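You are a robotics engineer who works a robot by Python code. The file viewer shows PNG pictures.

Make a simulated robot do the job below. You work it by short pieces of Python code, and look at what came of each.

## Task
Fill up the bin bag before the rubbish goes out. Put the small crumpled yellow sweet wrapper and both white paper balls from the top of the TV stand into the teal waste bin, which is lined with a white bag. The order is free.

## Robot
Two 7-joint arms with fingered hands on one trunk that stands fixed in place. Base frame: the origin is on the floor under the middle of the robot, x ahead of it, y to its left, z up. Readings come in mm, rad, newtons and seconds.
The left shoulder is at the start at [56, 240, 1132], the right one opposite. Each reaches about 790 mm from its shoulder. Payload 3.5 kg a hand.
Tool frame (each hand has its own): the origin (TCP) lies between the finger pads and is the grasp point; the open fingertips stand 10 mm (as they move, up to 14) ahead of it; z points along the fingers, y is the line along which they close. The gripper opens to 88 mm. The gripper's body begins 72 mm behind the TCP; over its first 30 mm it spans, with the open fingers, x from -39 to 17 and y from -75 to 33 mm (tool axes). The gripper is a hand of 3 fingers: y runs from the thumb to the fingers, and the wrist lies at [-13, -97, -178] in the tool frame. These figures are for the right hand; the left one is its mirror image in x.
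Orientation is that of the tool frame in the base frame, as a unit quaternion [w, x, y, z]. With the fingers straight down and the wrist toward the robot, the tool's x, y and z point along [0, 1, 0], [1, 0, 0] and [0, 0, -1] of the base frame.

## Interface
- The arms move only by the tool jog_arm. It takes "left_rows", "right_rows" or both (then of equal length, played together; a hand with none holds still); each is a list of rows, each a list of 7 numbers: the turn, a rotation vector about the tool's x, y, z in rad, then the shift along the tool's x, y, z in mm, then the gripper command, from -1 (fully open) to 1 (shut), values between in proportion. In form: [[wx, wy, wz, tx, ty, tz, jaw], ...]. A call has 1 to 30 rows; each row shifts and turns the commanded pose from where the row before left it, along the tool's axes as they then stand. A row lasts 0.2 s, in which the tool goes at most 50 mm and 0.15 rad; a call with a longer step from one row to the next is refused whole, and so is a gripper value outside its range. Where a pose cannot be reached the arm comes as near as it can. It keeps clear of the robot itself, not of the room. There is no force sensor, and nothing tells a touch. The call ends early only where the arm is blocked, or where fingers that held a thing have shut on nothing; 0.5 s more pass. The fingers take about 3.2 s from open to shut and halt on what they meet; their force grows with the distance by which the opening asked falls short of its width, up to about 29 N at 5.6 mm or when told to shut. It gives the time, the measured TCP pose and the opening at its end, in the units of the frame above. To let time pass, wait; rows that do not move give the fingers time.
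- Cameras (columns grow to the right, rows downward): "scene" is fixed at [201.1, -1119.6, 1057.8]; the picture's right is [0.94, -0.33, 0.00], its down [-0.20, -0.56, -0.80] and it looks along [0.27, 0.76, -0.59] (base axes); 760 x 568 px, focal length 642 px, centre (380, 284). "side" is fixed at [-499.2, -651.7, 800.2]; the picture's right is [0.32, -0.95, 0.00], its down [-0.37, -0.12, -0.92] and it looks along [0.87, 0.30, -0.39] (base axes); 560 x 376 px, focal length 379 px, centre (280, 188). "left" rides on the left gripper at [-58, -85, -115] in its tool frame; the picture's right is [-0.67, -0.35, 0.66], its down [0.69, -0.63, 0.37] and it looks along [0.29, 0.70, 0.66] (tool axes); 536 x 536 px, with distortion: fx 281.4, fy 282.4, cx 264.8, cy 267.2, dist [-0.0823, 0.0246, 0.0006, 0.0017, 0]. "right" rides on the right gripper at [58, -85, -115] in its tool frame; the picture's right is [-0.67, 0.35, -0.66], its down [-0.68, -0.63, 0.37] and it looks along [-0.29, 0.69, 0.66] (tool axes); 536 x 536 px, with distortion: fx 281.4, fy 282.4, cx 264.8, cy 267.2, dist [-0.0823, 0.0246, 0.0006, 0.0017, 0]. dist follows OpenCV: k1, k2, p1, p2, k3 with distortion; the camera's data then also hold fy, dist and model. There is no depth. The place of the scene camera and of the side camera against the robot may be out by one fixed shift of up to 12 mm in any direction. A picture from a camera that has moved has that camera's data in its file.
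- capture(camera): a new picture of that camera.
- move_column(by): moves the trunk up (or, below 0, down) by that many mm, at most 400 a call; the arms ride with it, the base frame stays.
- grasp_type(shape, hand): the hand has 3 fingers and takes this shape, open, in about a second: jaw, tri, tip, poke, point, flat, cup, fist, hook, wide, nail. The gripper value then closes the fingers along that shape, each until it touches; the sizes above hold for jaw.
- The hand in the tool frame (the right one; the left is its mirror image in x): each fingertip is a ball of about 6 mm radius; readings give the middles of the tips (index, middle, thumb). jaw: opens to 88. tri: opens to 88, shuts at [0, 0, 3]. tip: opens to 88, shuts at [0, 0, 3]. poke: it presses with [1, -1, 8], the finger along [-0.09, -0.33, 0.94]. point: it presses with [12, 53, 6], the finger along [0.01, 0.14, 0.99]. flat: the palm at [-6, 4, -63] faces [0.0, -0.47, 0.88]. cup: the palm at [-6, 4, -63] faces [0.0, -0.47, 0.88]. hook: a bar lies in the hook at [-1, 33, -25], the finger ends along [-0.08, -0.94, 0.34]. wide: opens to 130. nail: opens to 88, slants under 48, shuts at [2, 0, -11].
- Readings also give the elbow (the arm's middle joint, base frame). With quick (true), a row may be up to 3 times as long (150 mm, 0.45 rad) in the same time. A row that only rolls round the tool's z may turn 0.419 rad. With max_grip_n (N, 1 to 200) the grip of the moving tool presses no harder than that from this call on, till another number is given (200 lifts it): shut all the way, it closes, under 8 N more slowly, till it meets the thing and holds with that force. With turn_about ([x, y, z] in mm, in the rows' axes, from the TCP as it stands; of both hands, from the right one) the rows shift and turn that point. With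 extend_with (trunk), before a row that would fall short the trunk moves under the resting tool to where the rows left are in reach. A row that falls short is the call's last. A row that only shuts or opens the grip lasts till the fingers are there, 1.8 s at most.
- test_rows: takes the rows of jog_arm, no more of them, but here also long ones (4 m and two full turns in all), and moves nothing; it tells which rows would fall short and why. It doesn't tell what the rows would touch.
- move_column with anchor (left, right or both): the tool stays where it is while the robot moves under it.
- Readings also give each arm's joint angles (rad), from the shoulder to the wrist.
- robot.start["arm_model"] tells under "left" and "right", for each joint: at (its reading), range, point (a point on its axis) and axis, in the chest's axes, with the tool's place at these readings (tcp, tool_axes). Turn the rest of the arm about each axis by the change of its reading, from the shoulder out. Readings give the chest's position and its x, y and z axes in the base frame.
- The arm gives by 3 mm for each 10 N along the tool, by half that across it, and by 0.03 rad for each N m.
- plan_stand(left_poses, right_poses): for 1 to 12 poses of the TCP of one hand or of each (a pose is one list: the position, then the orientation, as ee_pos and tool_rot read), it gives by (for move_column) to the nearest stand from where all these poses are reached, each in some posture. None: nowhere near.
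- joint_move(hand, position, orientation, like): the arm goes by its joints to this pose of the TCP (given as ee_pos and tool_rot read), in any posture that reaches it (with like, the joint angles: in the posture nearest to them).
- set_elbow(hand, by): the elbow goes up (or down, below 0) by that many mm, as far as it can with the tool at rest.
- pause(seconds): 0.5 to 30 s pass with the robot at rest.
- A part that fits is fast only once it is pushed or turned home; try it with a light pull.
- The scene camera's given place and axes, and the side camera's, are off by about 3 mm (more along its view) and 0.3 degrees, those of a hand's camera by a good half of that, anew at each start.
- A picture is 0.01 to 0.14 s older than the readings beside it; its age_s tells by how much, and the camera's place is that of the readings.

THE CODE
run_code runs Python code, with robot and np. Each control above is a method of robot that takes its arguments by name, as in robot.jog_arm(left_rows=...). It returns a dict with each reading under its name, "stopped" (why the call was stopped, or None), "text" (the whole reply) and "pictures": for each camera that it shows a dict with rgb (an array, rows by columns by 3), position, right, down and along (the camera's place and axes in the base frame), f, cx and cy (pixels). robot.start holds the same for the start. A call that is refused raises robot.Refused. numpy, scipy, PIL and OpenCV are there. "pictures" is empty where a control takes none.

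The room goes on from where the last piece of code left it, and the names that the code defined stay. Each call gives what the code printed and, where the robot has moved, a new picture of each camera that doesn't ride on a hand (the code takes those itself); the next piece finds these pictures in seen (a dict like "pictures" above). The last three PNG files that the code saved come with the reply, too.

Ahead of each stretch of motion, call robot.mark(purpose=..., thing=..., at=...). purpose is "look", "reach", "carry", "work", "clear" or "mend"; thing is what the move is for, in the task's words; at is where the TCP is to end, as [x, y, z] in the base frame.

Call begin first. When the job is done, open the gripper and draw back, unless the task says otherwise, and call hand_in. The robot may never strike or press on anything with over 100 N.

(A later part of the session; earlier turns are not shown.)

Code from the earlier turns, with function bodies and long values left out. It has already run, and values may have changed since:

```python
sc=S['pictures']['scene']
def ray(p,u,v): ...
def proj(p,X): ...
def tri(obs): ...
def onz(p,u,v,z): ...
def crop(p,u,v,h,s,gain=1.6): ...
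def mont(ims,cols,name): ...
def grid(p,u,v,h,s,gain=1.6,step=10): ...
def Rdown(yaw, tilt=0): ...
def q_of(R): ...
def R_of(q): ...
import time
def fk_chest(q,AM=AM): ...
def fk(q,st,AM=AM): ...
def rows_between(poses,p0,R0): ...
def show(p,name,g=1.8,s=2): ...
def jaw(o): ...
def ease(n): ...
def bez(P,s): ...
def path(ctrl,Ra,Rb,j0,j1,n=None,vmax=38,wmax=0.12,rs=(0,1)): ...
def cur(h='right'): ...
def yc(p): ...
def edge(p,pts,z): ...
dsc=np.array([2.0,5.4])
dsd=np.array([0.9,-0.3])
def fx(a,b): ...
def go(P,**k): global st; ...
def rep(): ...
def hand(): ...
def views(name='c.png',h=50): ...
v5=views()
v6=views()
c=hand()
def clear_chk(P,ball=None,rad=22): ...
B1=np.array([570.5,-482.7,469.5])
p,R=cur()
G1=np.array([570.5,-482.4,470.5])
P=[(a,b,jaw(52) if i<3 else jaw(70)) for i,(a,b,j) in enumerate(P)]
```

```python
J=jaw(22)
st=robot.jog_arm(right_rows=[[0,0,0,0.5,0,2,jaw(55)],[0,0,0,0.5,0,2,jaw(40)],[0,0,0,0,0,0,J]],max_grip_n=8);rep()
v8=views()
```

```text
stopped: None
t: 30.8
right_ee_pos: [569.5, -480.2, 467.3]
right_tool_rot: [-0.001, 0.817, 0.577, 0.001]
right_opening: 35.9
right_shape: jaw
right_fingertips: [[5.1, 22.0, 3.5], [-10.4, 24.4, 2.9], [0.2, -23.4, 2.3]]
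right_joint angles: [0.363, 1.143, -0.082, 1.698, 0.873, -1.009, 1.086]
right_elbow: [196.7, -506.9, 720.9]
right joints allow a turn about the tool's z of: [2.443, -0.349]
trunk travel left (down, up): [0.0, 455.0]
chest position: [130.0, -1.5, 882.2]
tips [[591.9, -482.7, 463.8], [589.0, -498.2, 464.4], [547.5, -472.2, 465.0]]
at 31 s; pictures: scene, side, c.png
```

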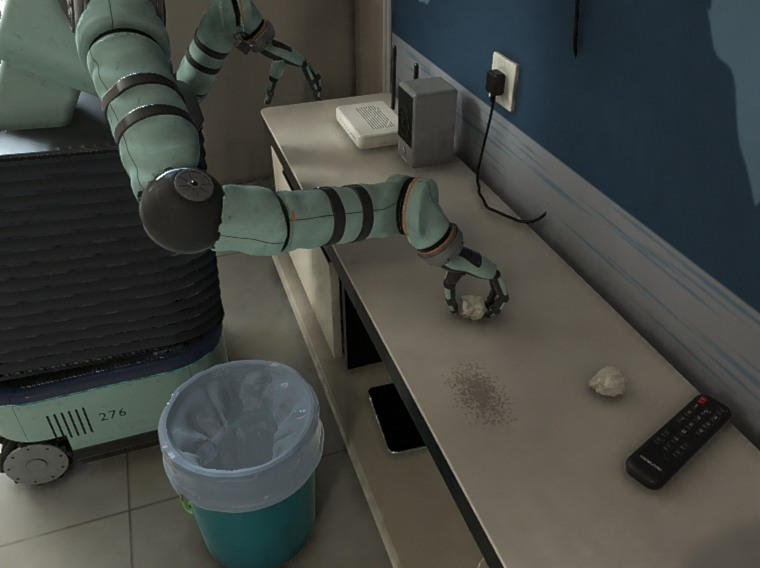

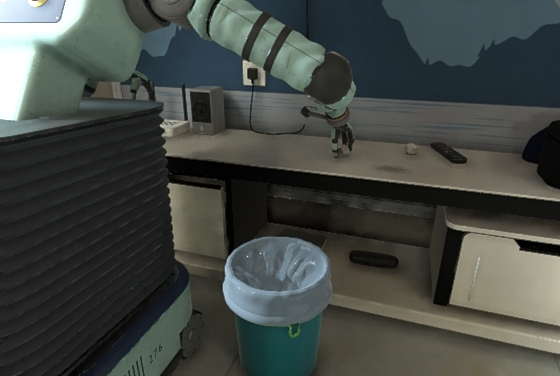

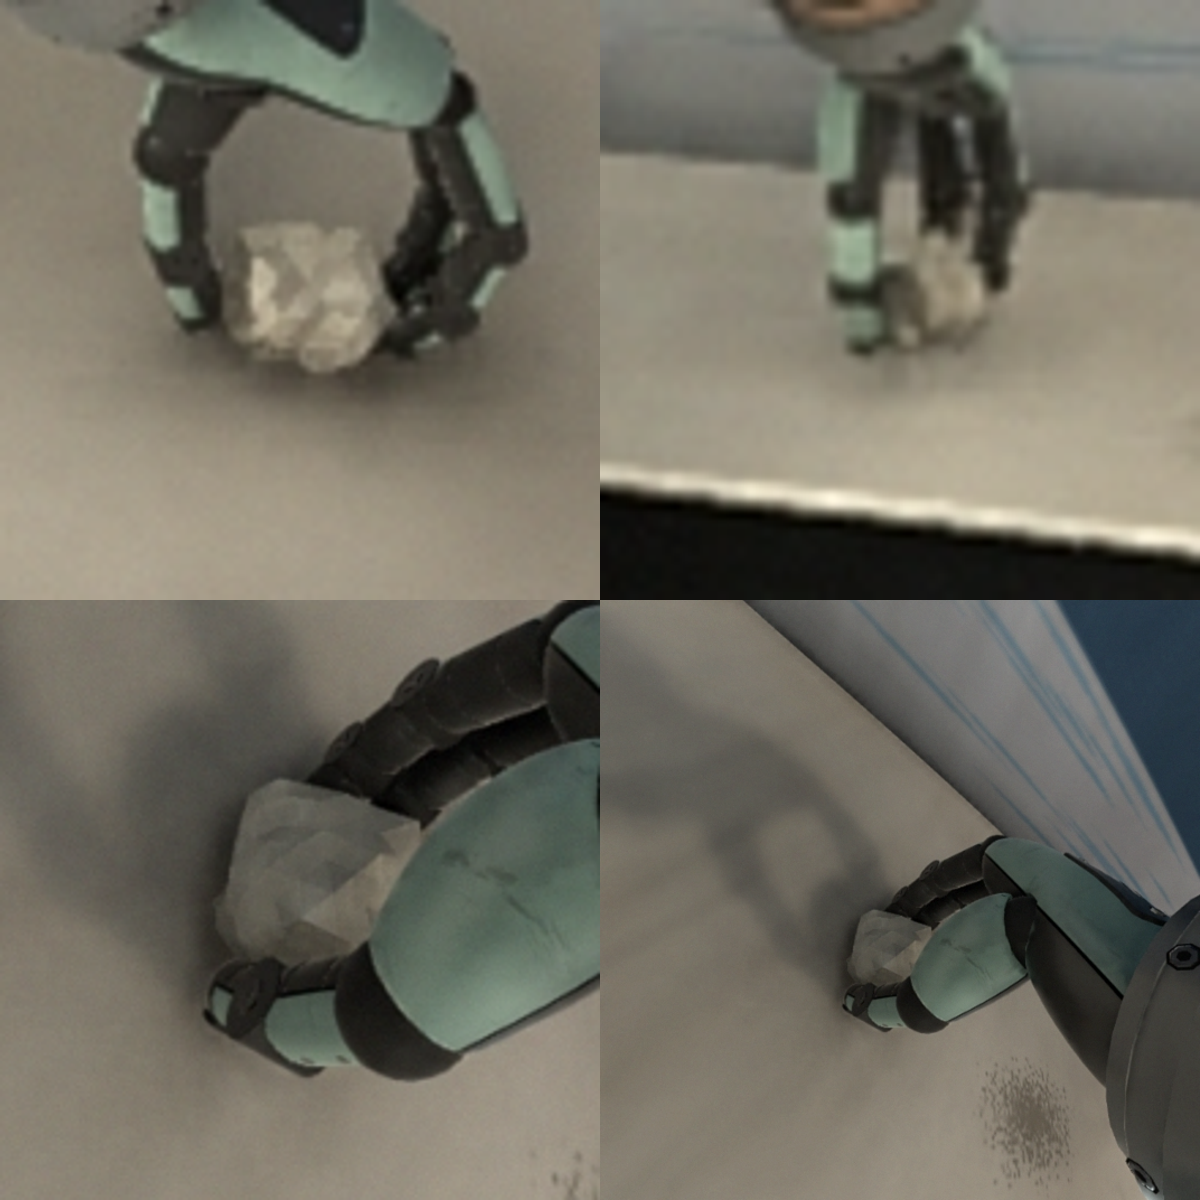

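```python
p,R=cur()
BIN=np.array([236,-410,255.])
robot.mark(purpose="carry",thing="white paper ball (near one)",at=BIN.tolist())
go(path([p,p+[0,0,40],p+[-45,10,50]],R,R,J,J,n=5))
v9=views()
```

```text
stopped: None
t: 32.3
right_ee_pos: [526.7, -469.7, 516.8]
right_tool_rot: [-0.001, 0.817, 0.577, 0.001]
right_opening: 29.6
right_shape: jaw
right_fingertips: [[5.5, 17.2, 3.3], [-9.0, 19.2, 1.3], [1.2, -18.8, 1.6]]
right_joint angles: [0.115, 1.246, 0.112, 1.96, 0.932, -1.096, 1.223]
right_elbow: [158.6, -529.7, 760.6]
right joints allow a turn about the tool's z of: [1.396, -0.524]
trunk travel left (down, up): [0.0, 455.0]
chest position: [129.8, -1.5, 882.2]
tips [[544.8, -470.3, 513.5], [541.8, -484.6, 515.5], [509.4, -462.3, 515.2]]
at 32 s; pictures: scene, side, c.png
```

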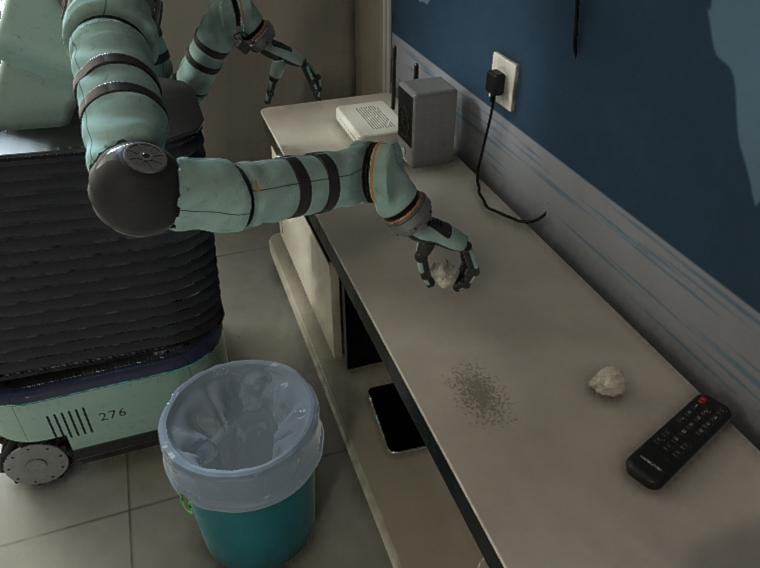

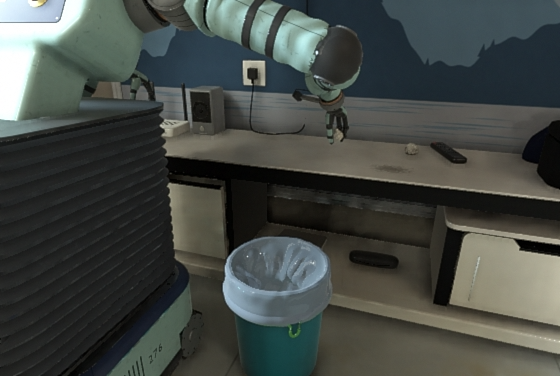

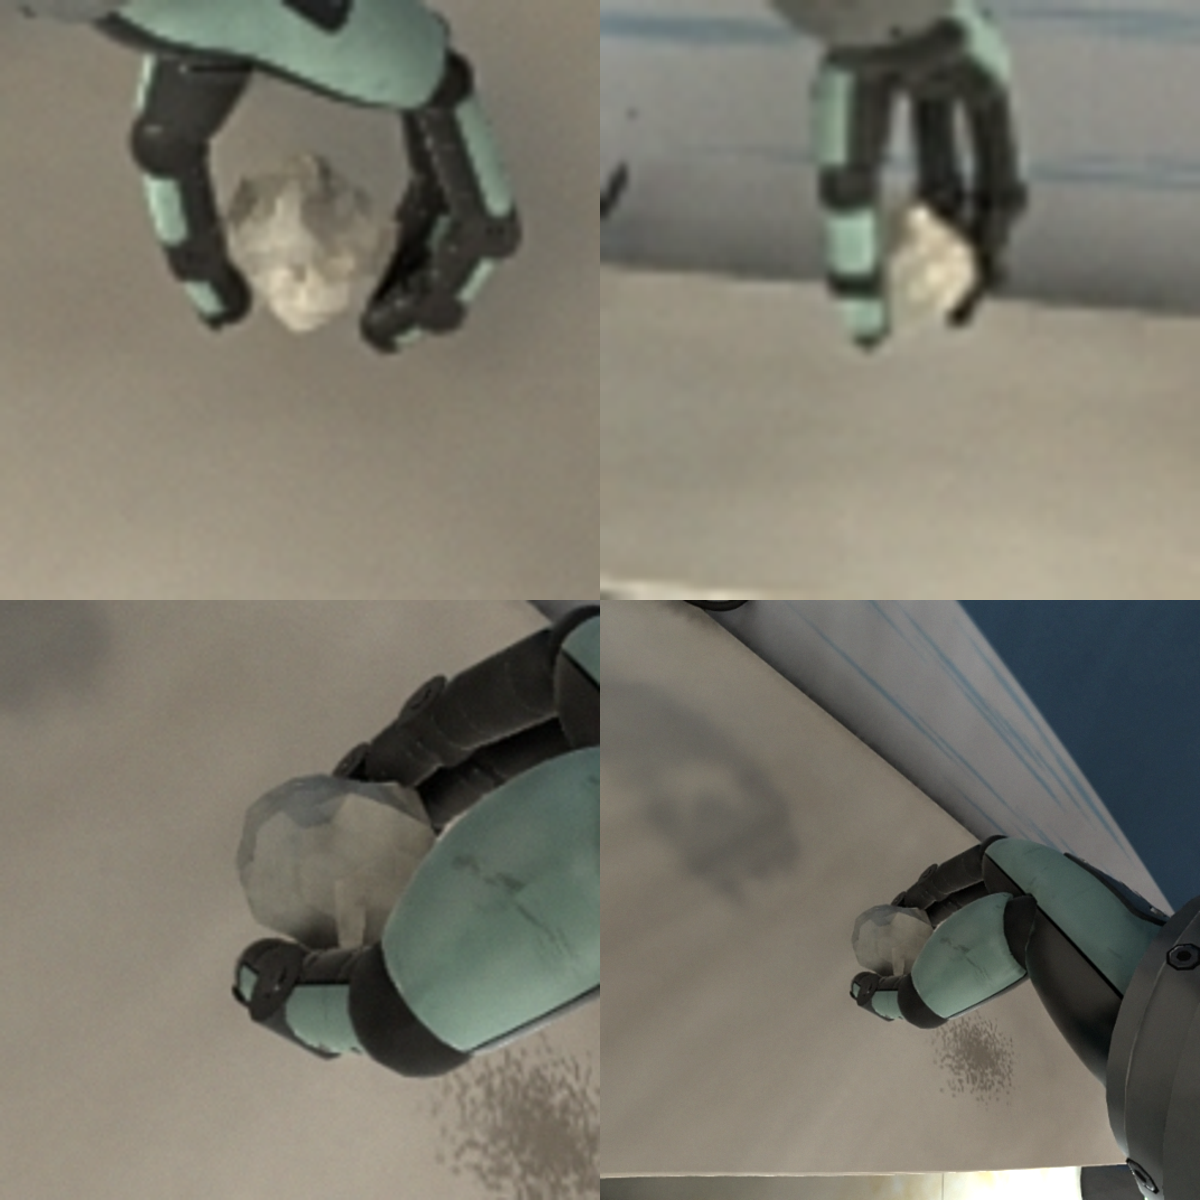

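```python
v10=views()
c=robot.capture(camera='right');print({k:v for k,v in c.items() if k!='pictures'})
p,R=cur()
print(robot.test_rows(right_rows=[[0,0,0,0,0,0,J]])['text'])
```

```text
{'stopped': None, 'text': 'taken', 'taken': ''}
every row is in reach
right fingertips at the last pose, as now bent (base frame): [[543.0, -470.0, 515.0], [540.0, -484.0, 515.0], [509.0, -464.0, 515.0]]
at 32 s; pictures: scene, side, c.png
```

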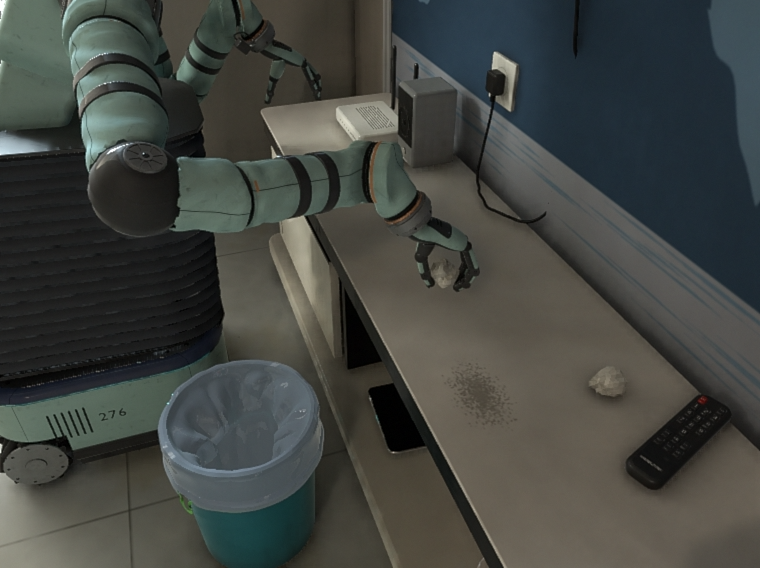

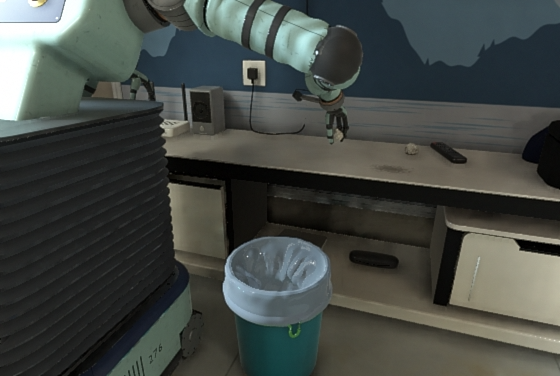

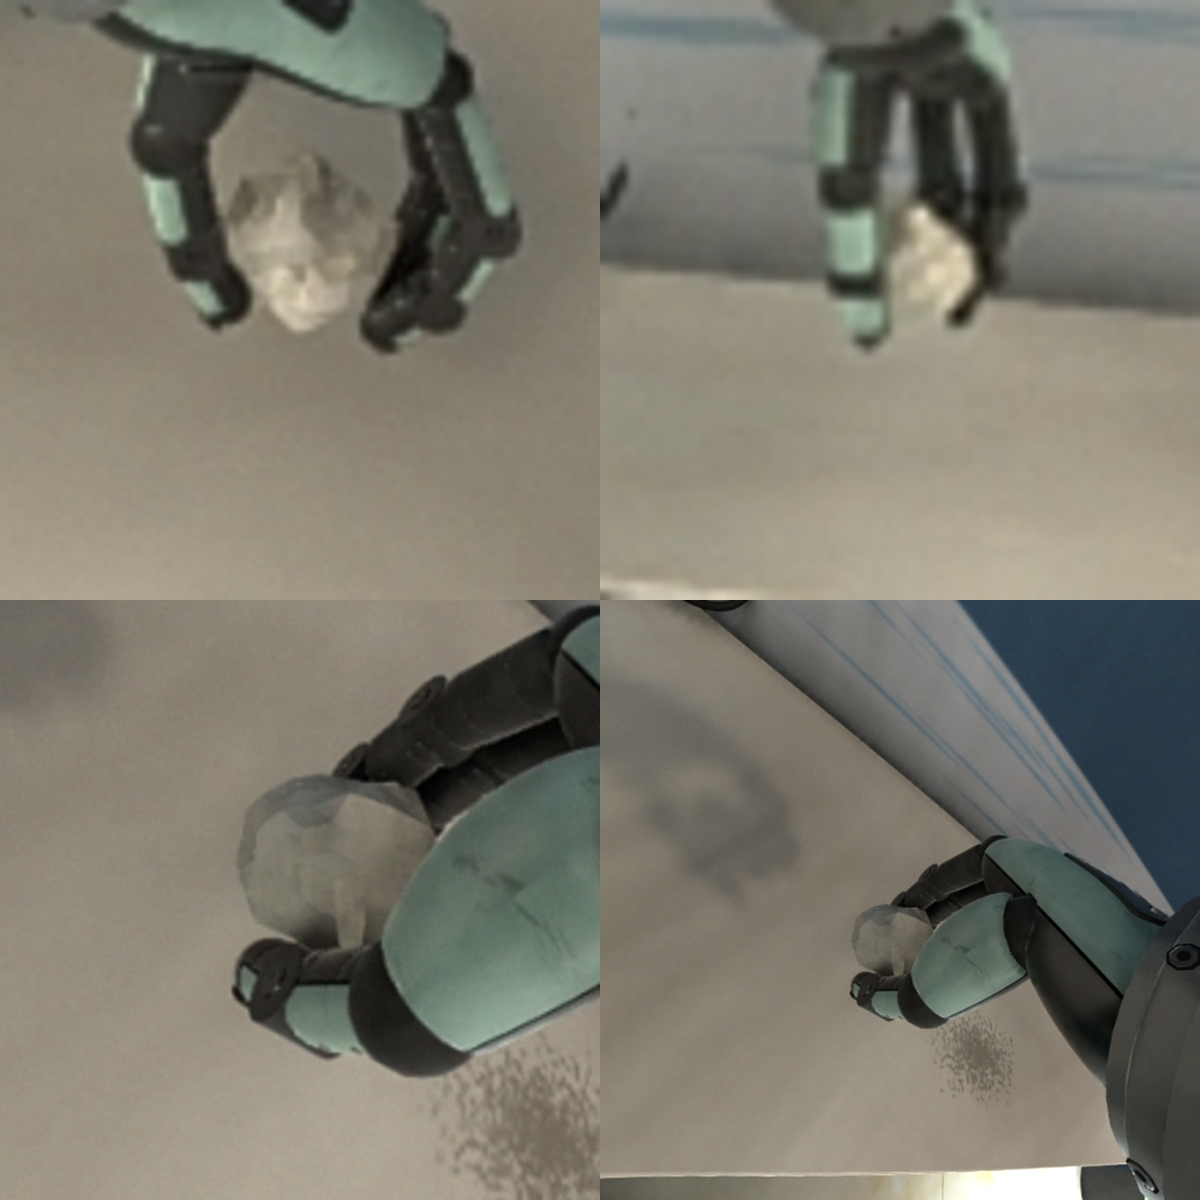

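```python
st=robot.pause(seconds=1.2);rep()
v11=views()
```

```text
stopped: None
t: 33.5
right_ee_pos: [526.4, -469.9, 516.7]
right_tool_rot: [-0.001, 0.817, 0.577, 0.001]
right_opening: 20.4
right_shape: jaw
right_fingertips: [[5.1, 13.9, 3.1], [-9.0, 14.2, 1.9], [0.5, -14.7, 1.1]]
right_joint angles: [0.113, 1.248, 0.112, 1.96, 0.934, -1.094, 1.222]
right_elbow: [155.8, -528.2, 761.1]
trunk travel left (down, up): [0.0, 455.0]
chest position: [129.8, -1.5, 882.3]
tips [[541.2, -469.7, 513.6], [536.8, -483.1, 514.8], [512.7, -464.5, 515.6]]
at 34 s; pictures: scene, side, c.png
```

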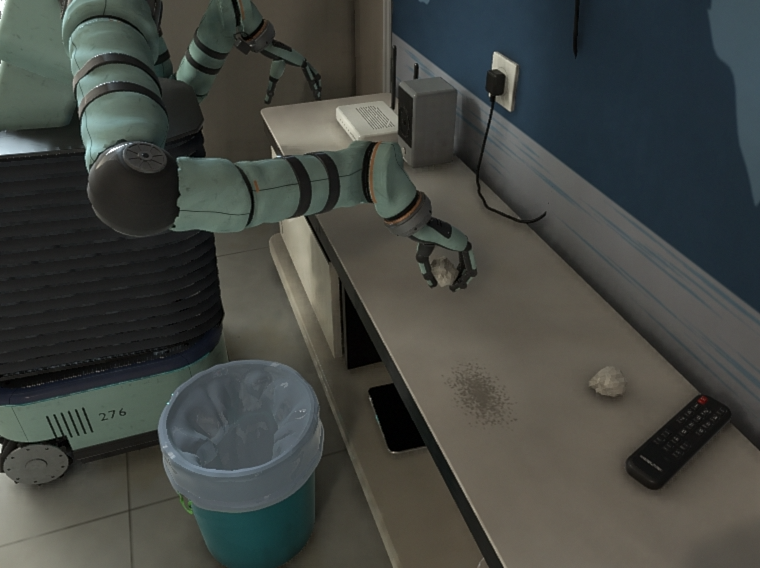

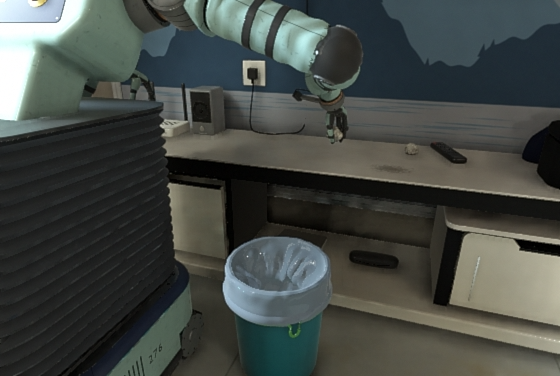

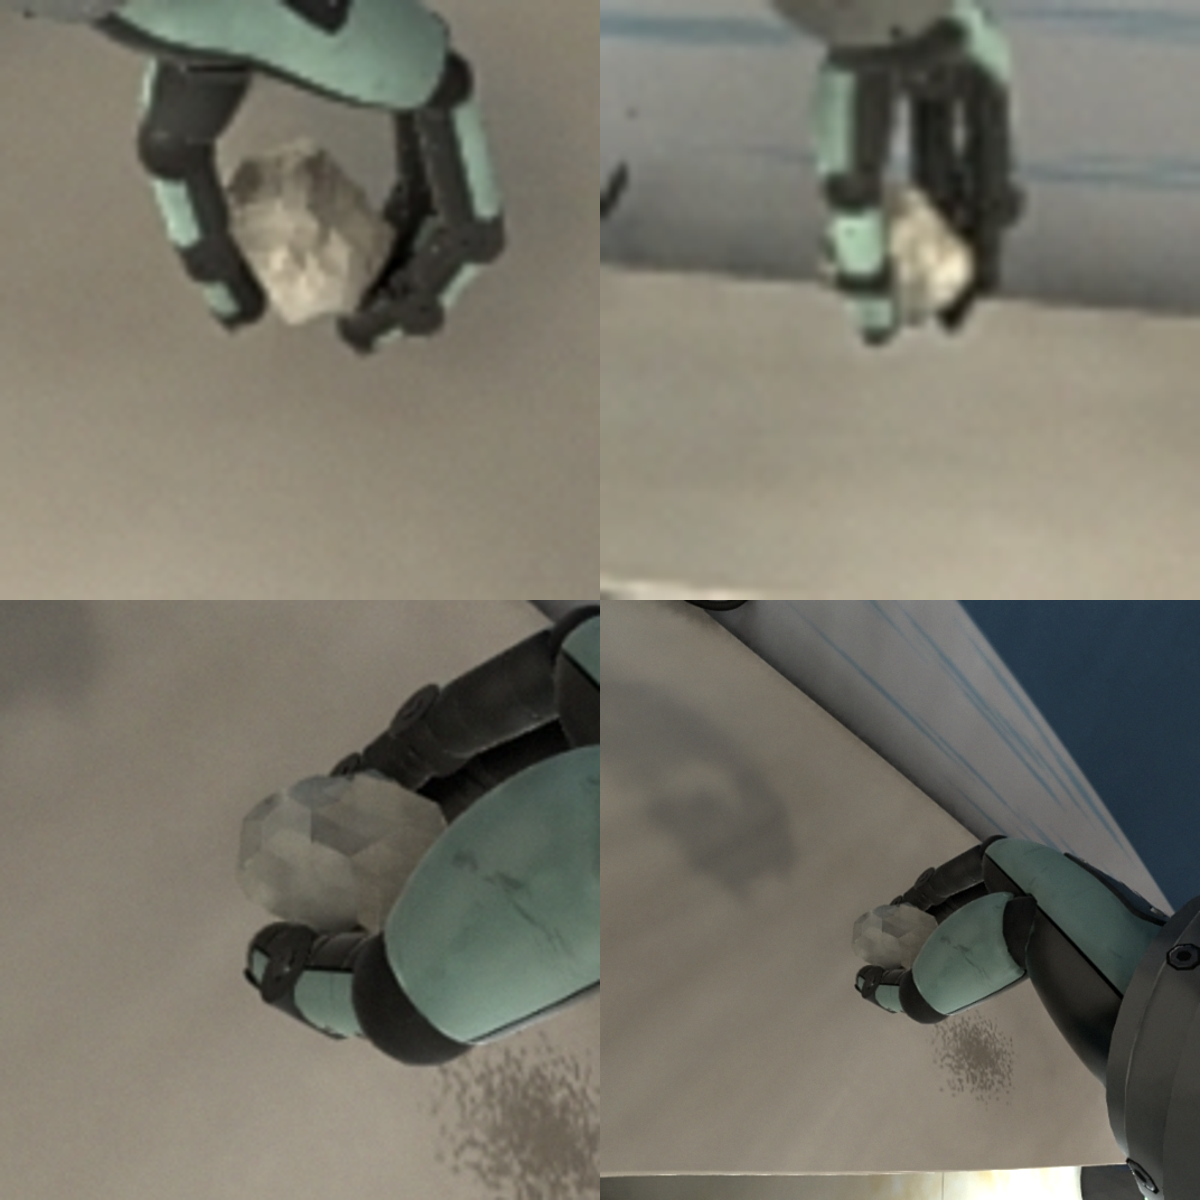

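```python
p,R=cur()
def unc(cam,dd,hh,x,y,p):
    u,v=(proj(cam,p)[0]-dd).astype(int);return np.array([u-hh+x*2*hh/600,v-hh+y*2*hh/600])+dd
for v,a,b,c in ((v9,(307,238),(912-600,262),(342,862-600)),(v11,(305,230),(900-600,258),(345,855-600))):
    X,res=tri([(v[0],*unc(v[0],dsc,50,*a,p)),(v[1],*unc(v[1],dsd,33,*b,p)),(v[2],*unc(v[2],0,110,*c,p))])
    print(R.T@(X-p),res)
P2=path([p,p+[-150,25,5],[BIN[0]+5,BIN[1]-5,490],BIN],R,Rdown(-15),J,J)
print(len(P2),clear_chk(P2),robot.test_rows(right_rows=rows_between(P2,p,R))['text'])
```

```text
[  2.17959084   1.5260275  -14.64169391] [2.8, 3.3, 1.5]
[  4.36541246   0.85101342 -16.09746729] [2.1, 2.5, 1.5]
17 (np.float64(43.9), 1000000000.0) every row is in reach
right fingertips at the last pose, as now bent (base frame): [[250.0, -408.0, 253.0], [246.0, -422.0, 254.0], [221.0, -406.0, 255.0]]
at 34 s; pictures: scene, side
```

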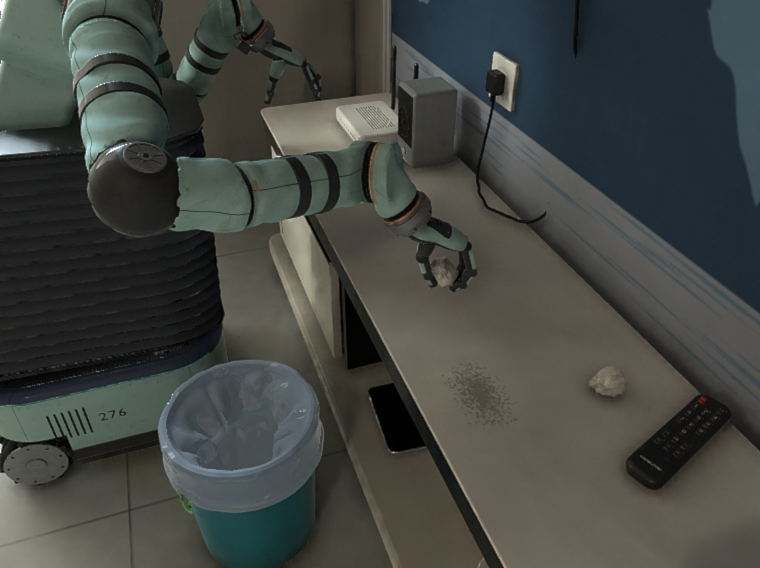

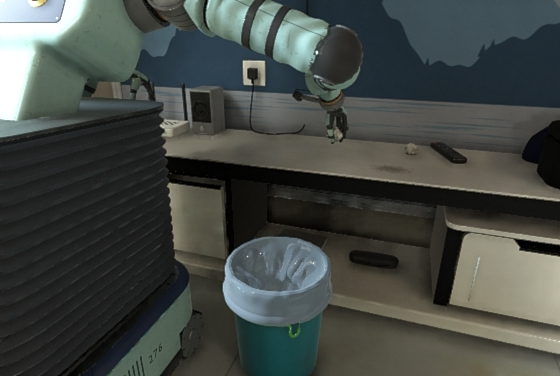

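```python
st=robot.pause(seconds=0.8);rep()
v12=views()
```

```text
stopped: None
t: 34.3
right_ee_pos: [526.4, -469.9, 516.7]
right_tool_rot: [-0.001, 0.817, 0.577, 0.001]
right_opening: 18.8
right_shape: jaw
right_fingertips: [[5.2, 15.4, 2.6], [-9.8, 14.2, 2.4], [-0.4, -17.3, 2.7]]
right_joint angles: [0.113, 1.248, 0.112, 1.96, 0.934, -1.094, 1.222]
right_elbow: [155.8, -528.2, 761.1]
trunk travel left (down, up): [0.0, 455.0]
chest position: [129.8, -1.5, 882.3]
tips [[542.7, -470.1, 514.1], [536.5, -483.9, 514.3], [510.0, -464.5, 514.0]]
at 34 s; pictures: scene, side, c.png
```

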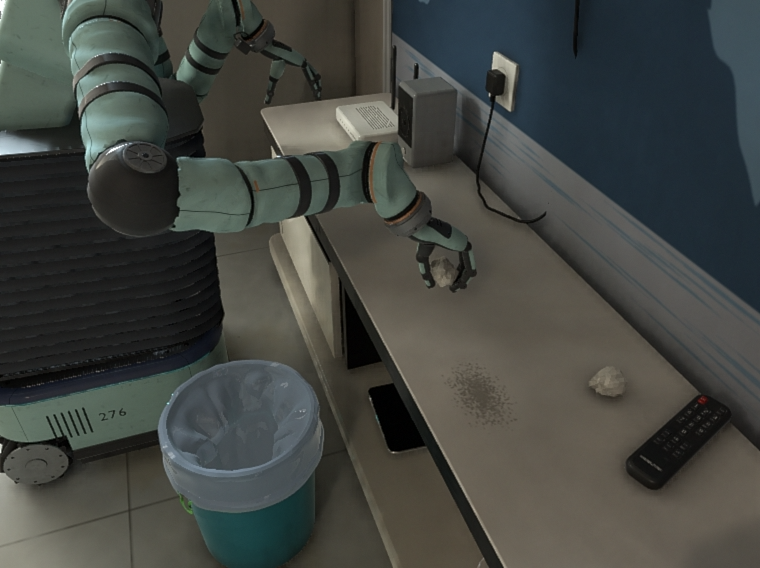

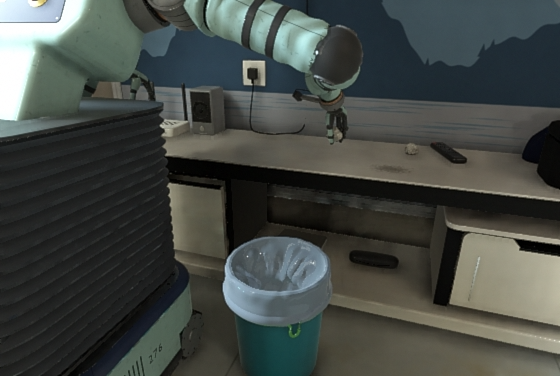

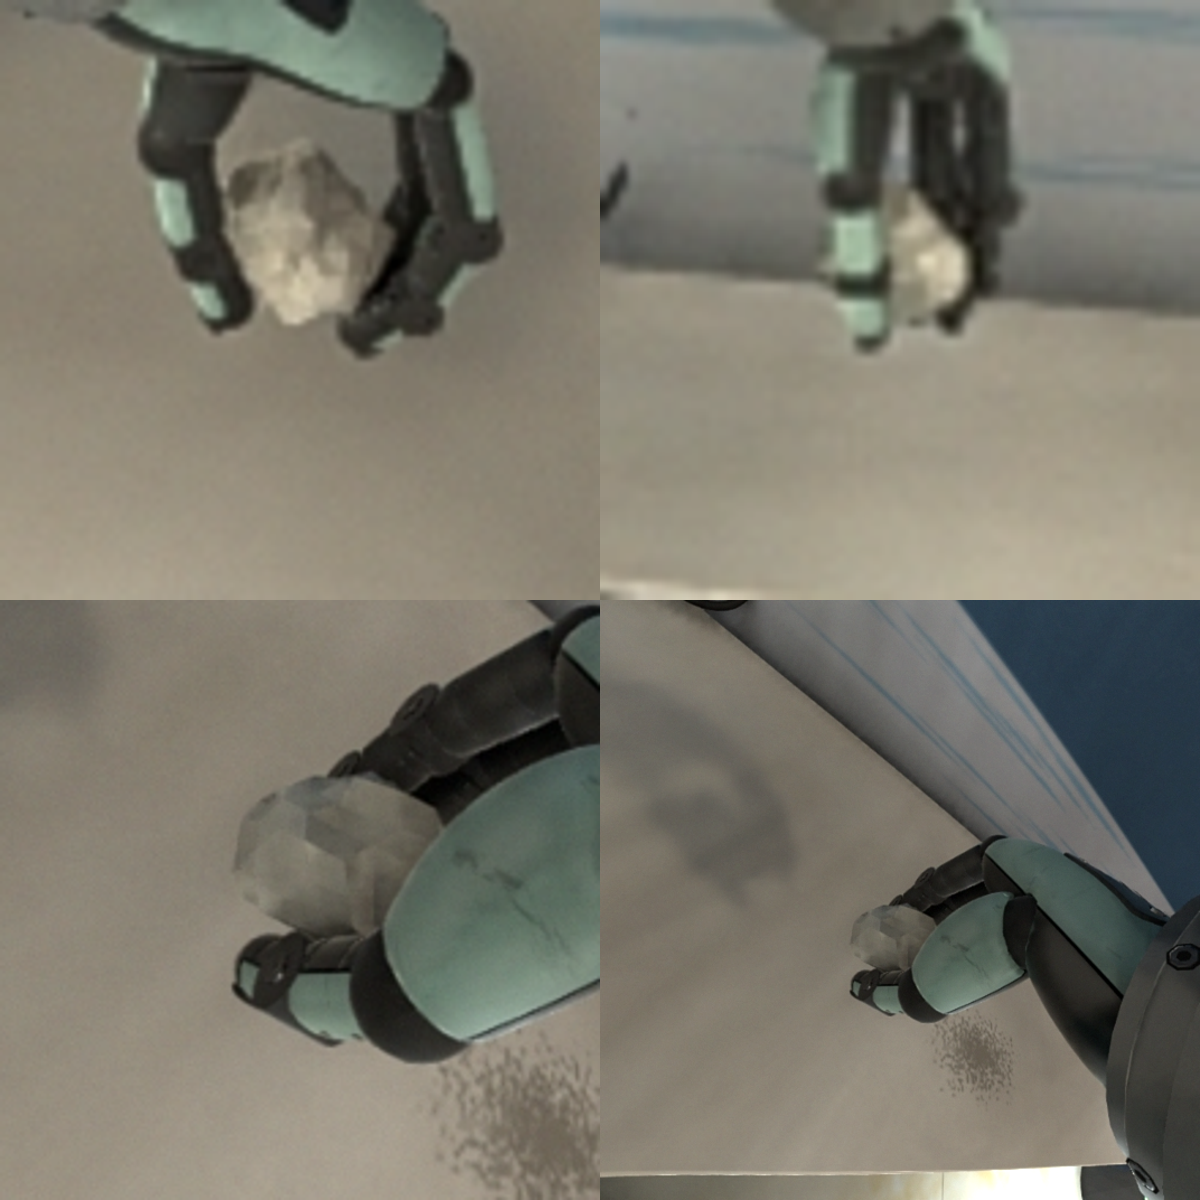

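```python
p,R=cur()
BIN=np.array([236,-410,248.])
P2=path([p,p+[-150,25,5],[BIN[0]+5,BIN[1]-5,490],BIN],R,Rdown(-15),J,J,vmax=41)
robot.mark(purpose="carry",thing="white paper ball (near one)",at=BIN.tolist())
go(P2)
v13=views()
```

```text
stopped: None
t: 38.6
right_ee_pos: [236.2, -409.1, 247.7]
right_tool_rot: [0.0, 0.796, 0.606, -0.001]
right_opening: 18.0
right_shape: jaw
right_fingertips: [[5.5, 14.5, 3.7], [-9.8, 14.2, 2.4], [-0.4, -17.3, 2.7]]
right_joint angles: [-0.265, 0.394, 0.005, 1.511, -0.14, -0.129, 0.785]
right_elbow: [-32.2, -351.9, 656.7]
right joints allow a turn about the tool's z of: [0.524, -4.712]
trunk travel left (down, up): [0.0, 455.0]
chest position: [127.8, -0.7, 883.8]
tips [[251.6, -407.7, 244.0], [247.3, -422.3, 245.3], [219.4, -404.9, 245.0]]
at 39 s; pictures: scene, side, c.png
```

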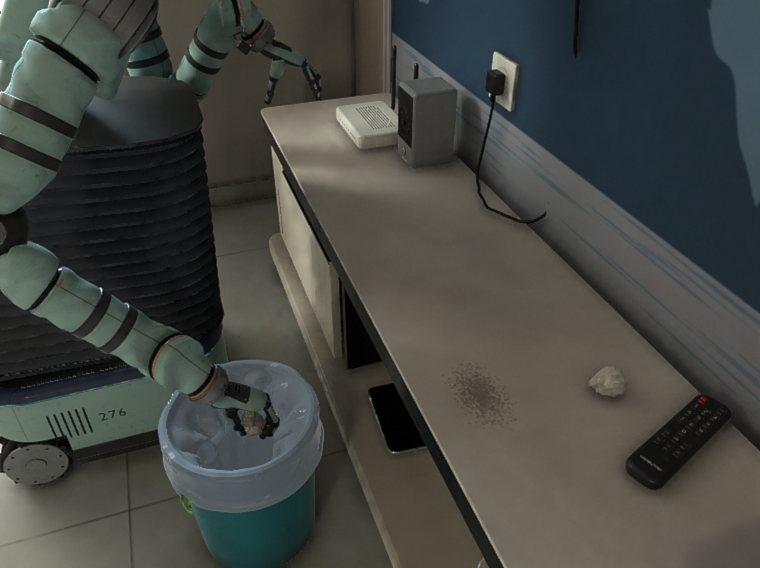

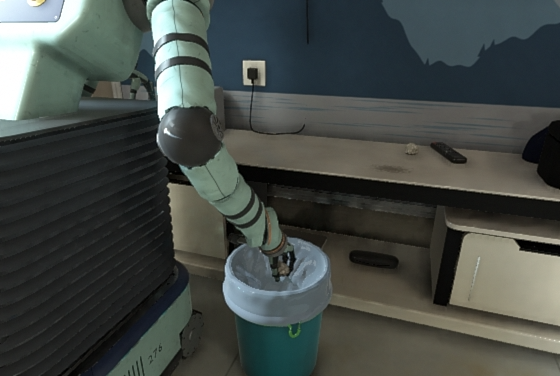

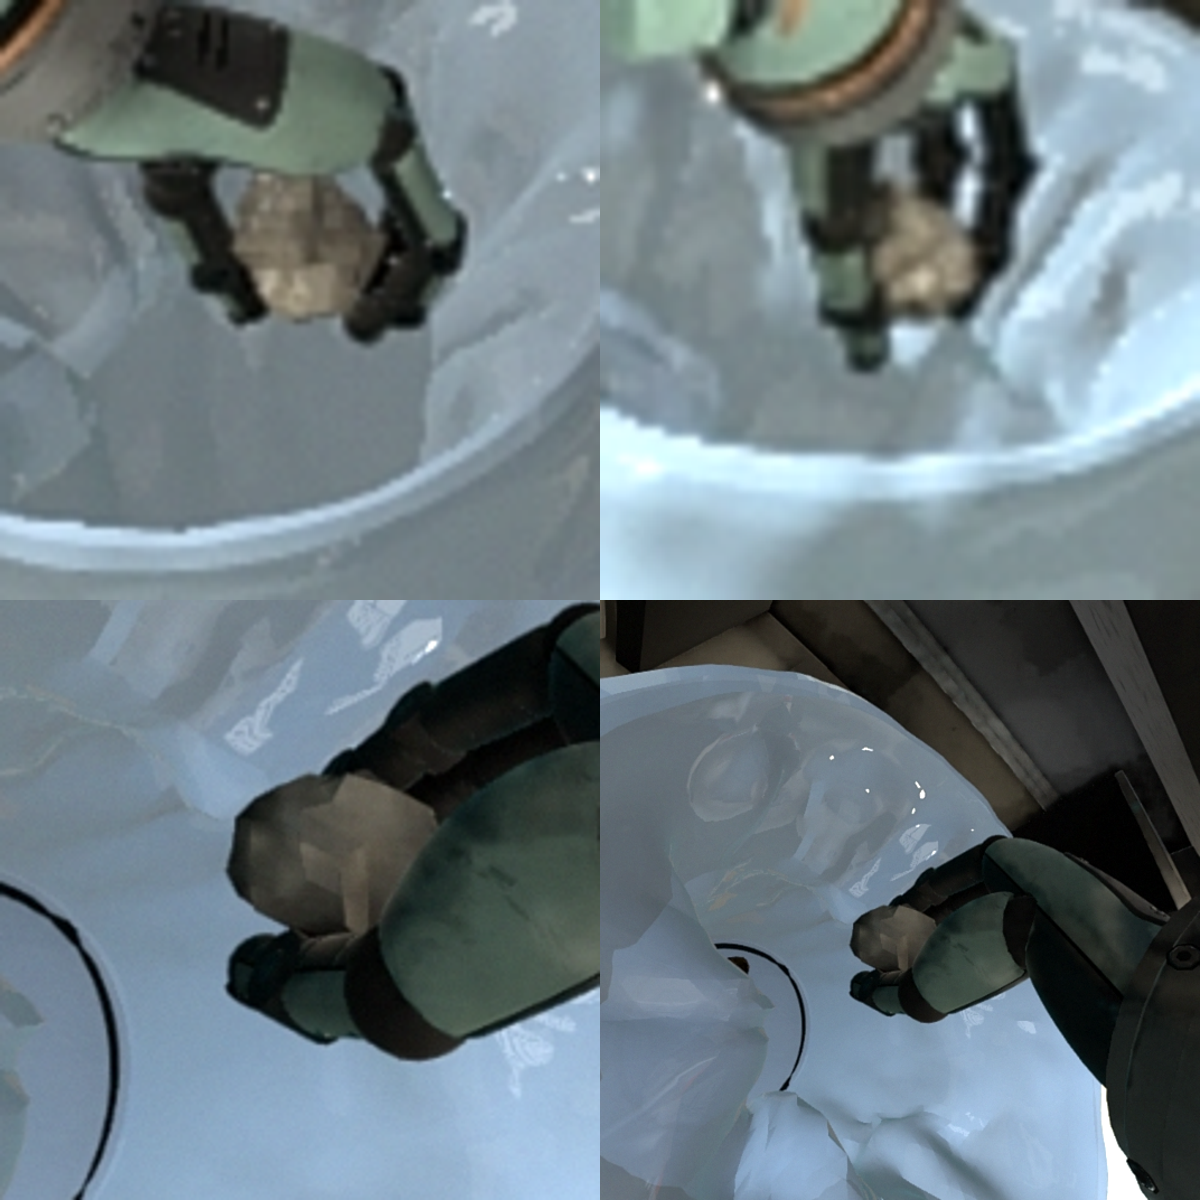

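```python
robot.mark(purpose="clear",thing="white paper ball (near one)",at=BIN.tolist())
st=robot.jog_arm(right_rows=[[0,0,0,0,0,0,jaw(62)]]);rep()
time.sleep(1.5)
v14=views();show(v14[2],'r.png',1.5)
```

```text
stopped: None
t: 40.1
right_ee_pos: [236.3, -409.1, 247.8]
right_tool_rot: [0.0, 0.796, 0.606, -0.001]
right_opening: 64.3
right_shape: jaw
right_fingertips: [[5.2, 35.9, 5.1], [-8.6, 36.2, 3.3], [-0.2, -37.6, 2.9]]
right_joint angles: [-0.265, 0.394, 0.005, 1.511, -0.14, -0.129, 0.785]
right_elbow: [-32.2, -351.9, 656.7]
right joints allow a turn about the tool's z of: [0.524, -4.712]
trunk travel left (down, up): [0.0, 455.0]
chest position: [127.8, -0.7, 883.8]
tips [[272.3, -413.6, 242.6], [268.9, -427.0, 244.5], [200.0, -399.3, 244.9]]
at 42 s; pictures: scene, side, c.png, r.png
```

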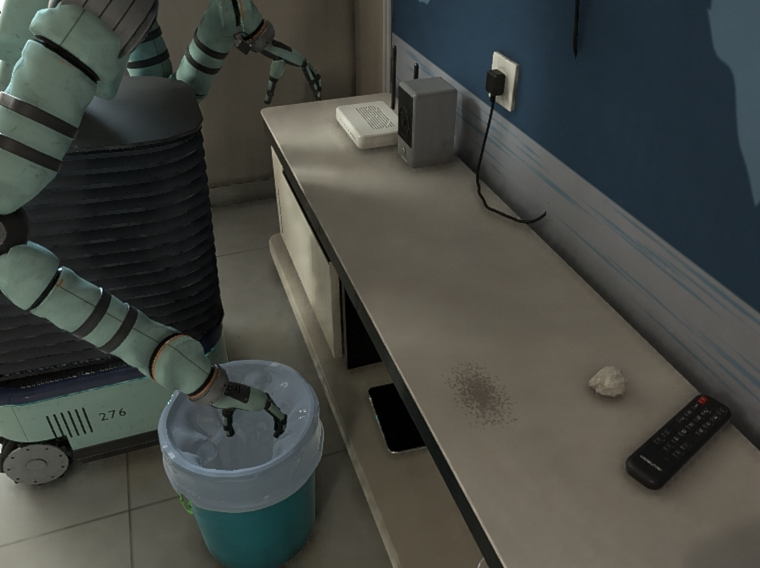

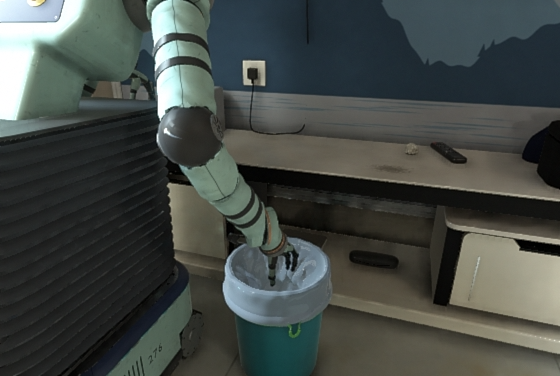

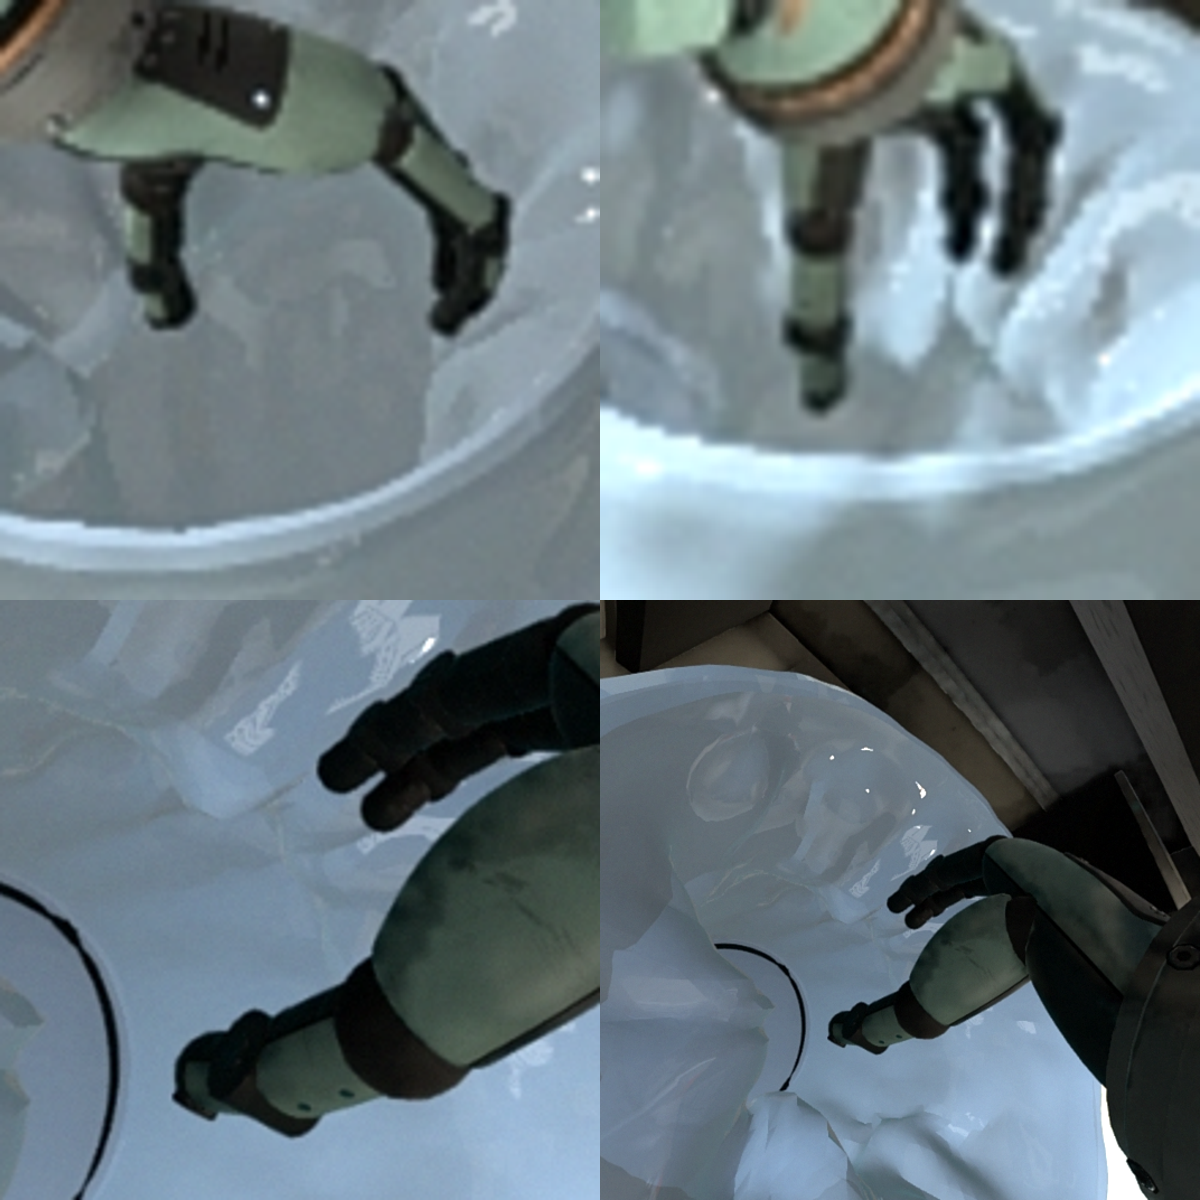

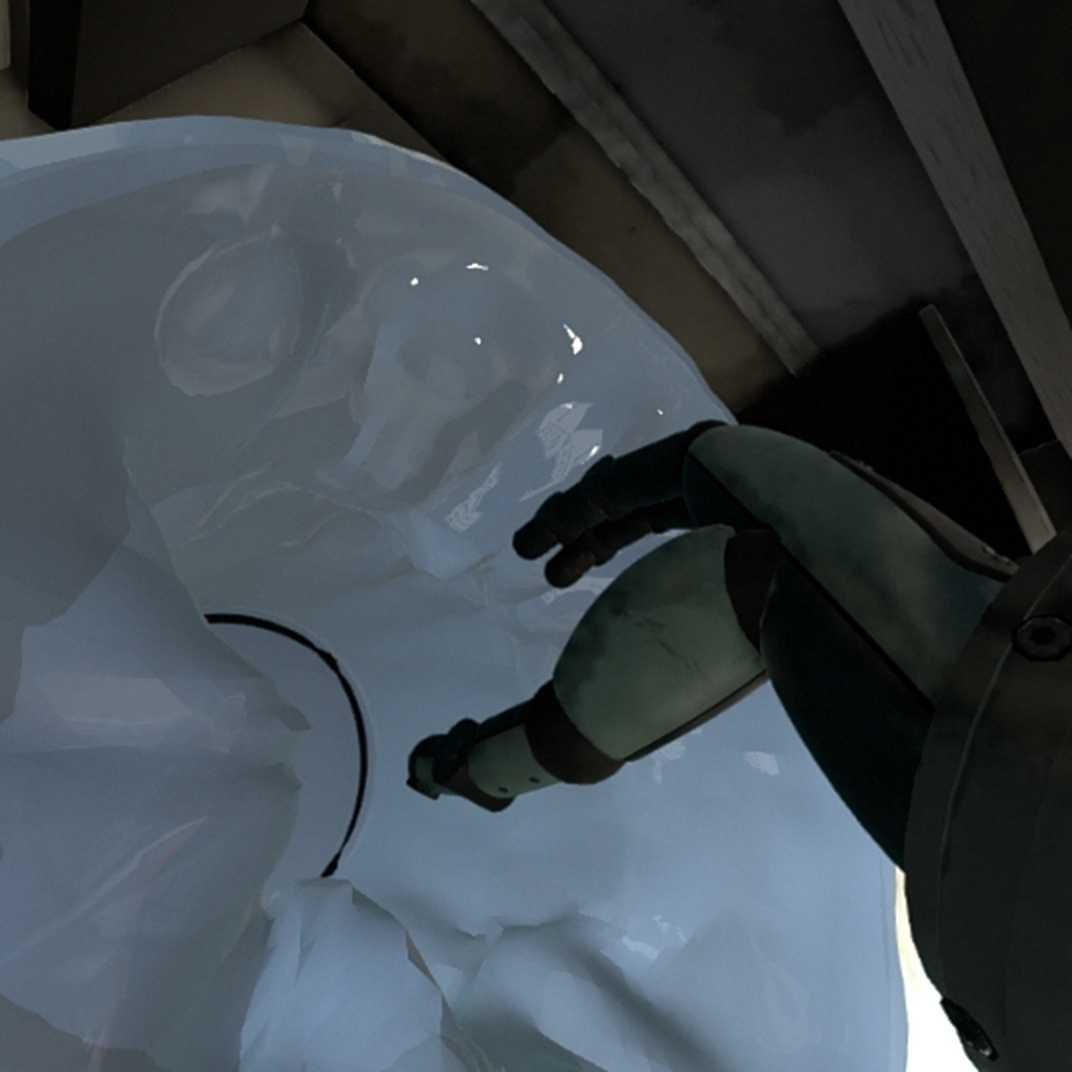

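```python
for u,v in [(627,460),(655,485),(701,395),(731,410)]:
    print(onz(sc,u+dsc[0],v+dsc[1],468).round(0))
p,R=cur()
B2=np.array([665,-675,471.]);R2=Rdown(-38,8)
pre=B2-R2[:,2]*55
P=path([p,p+[0,0,190],[265,-425,570],[560,-600,570],pre+[-25,20,35],pre],R,R2,jaw(62),jaw(70),vmax=43,rs=(0.42,0.97))
P=[(a,b,jaw(62) if i<3 else jaw(70)) for i,(a,b,j) in enumerate(P)]
Pd=path([pre,B2],R2,R2,jaw(70),jaw(66),n=5)
print(len(P),clear_chk(P+Pd,B2,25));print(np.array([x[0] for x in P]).round(0))
print(robot.test_rows(right_rows=rows_between(P+Pd,p,R))['text'])
```

```text
[ 615. -780.  468.]
[ 623. -818.  468.]
[ 763. -728.  468.]
[ 780. -760.  468.]
23 (np.float64(54.4), np.float64(8.0))
[[ 236. -409.  258.]
 [ 237. -409.  274.]
 [ 237. -410.  294.]
 [ 239. -411.  319.]
 [ 243. -413.  347.]
 [ 250. -417.  378.]
 [ 261. -424.  410.]
 [ 279. -434.  441.]
 [ 302. -448.  469.]
 [ 329. -464.  493.]
 [ 360. -483.  512.]
 [ 393. -502.  527.]
 [ 427. -523.  538.]
 [ 460. -543.  546.]
 [ 493. -563.  551.]
 [ 525. -583.  554.]
 [ 554. -601.  555.]
 [ 581. -618.  553.]
 [ 605. -633.  551.]
 [ 626. -647.  546.]
 [ 642. -658.  540.]
 [ 653. -666.  532.]
 [ 659. -670.  525.]]
every row is in reach
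right fingertips at the last pose, as now bent (base frame): [[696.0, -691.0, 474.0], [688.0, -703.0, 475.0], [635.0, -650.0, 465.0]]
at 42 s; pictures: scene, side
```

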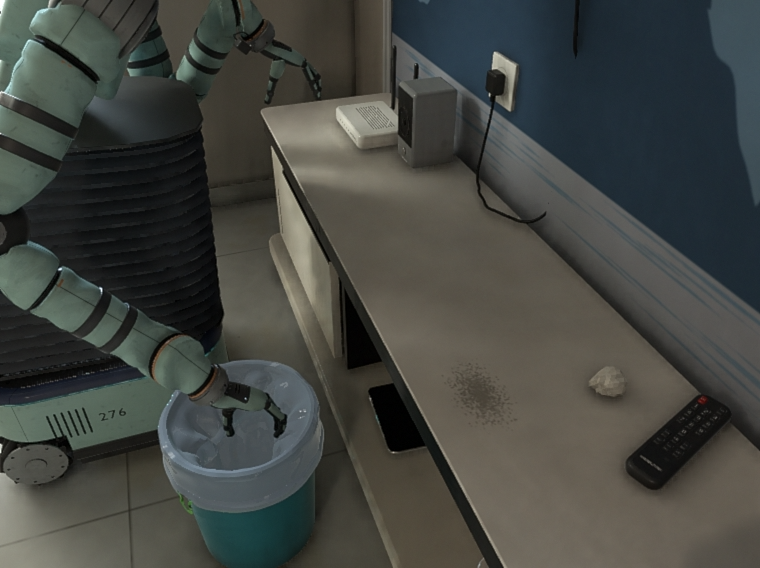

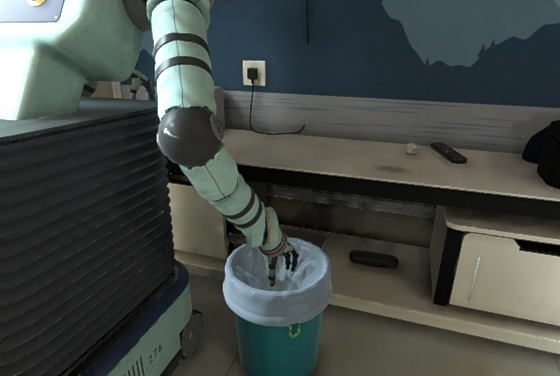

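```python
robot.mark(purpose="reach",thing="white paper ball (far one)",at=B2.tolist())
go(P)
v15=views(h=70);show(v15[2],'r.png',2)
print(proj(v15[2],B2)*2)
```

```text
stopped: None
t: 47.8
right_ee_pos: [656.2, -668.5, 527.1]
right_tool_rot: [0.063, 0.896, 0.438, 0.03]
right_opening: 72.6
right_shape: jaw
right_fingertips: [[4.9, 40.1, 3.7], [-9.2, 40.4, 2.9], [-0.4, -42.2, 3.3]]
right_joint angles: [0.827, 1.271, -0.314, 0.949, 1.063, -0.756, 0.855]
right_elbow: [288.5, -498.6, 761.1]
right joints allow a turn about the tool's z of: [1.047, -0.175]
trunk travel left (down, up): [0.0, 455.0]
chest position: [130.7, -2.2, 880.9]
tips [[691.0, -689.3, 529.0], [682.4, -700.6, 529.9], [623.3, -643.4, 518.0]]
[[401.06023001 675.90254823]]
at 48 s; pictures: scene, side, c.png, r.png
```

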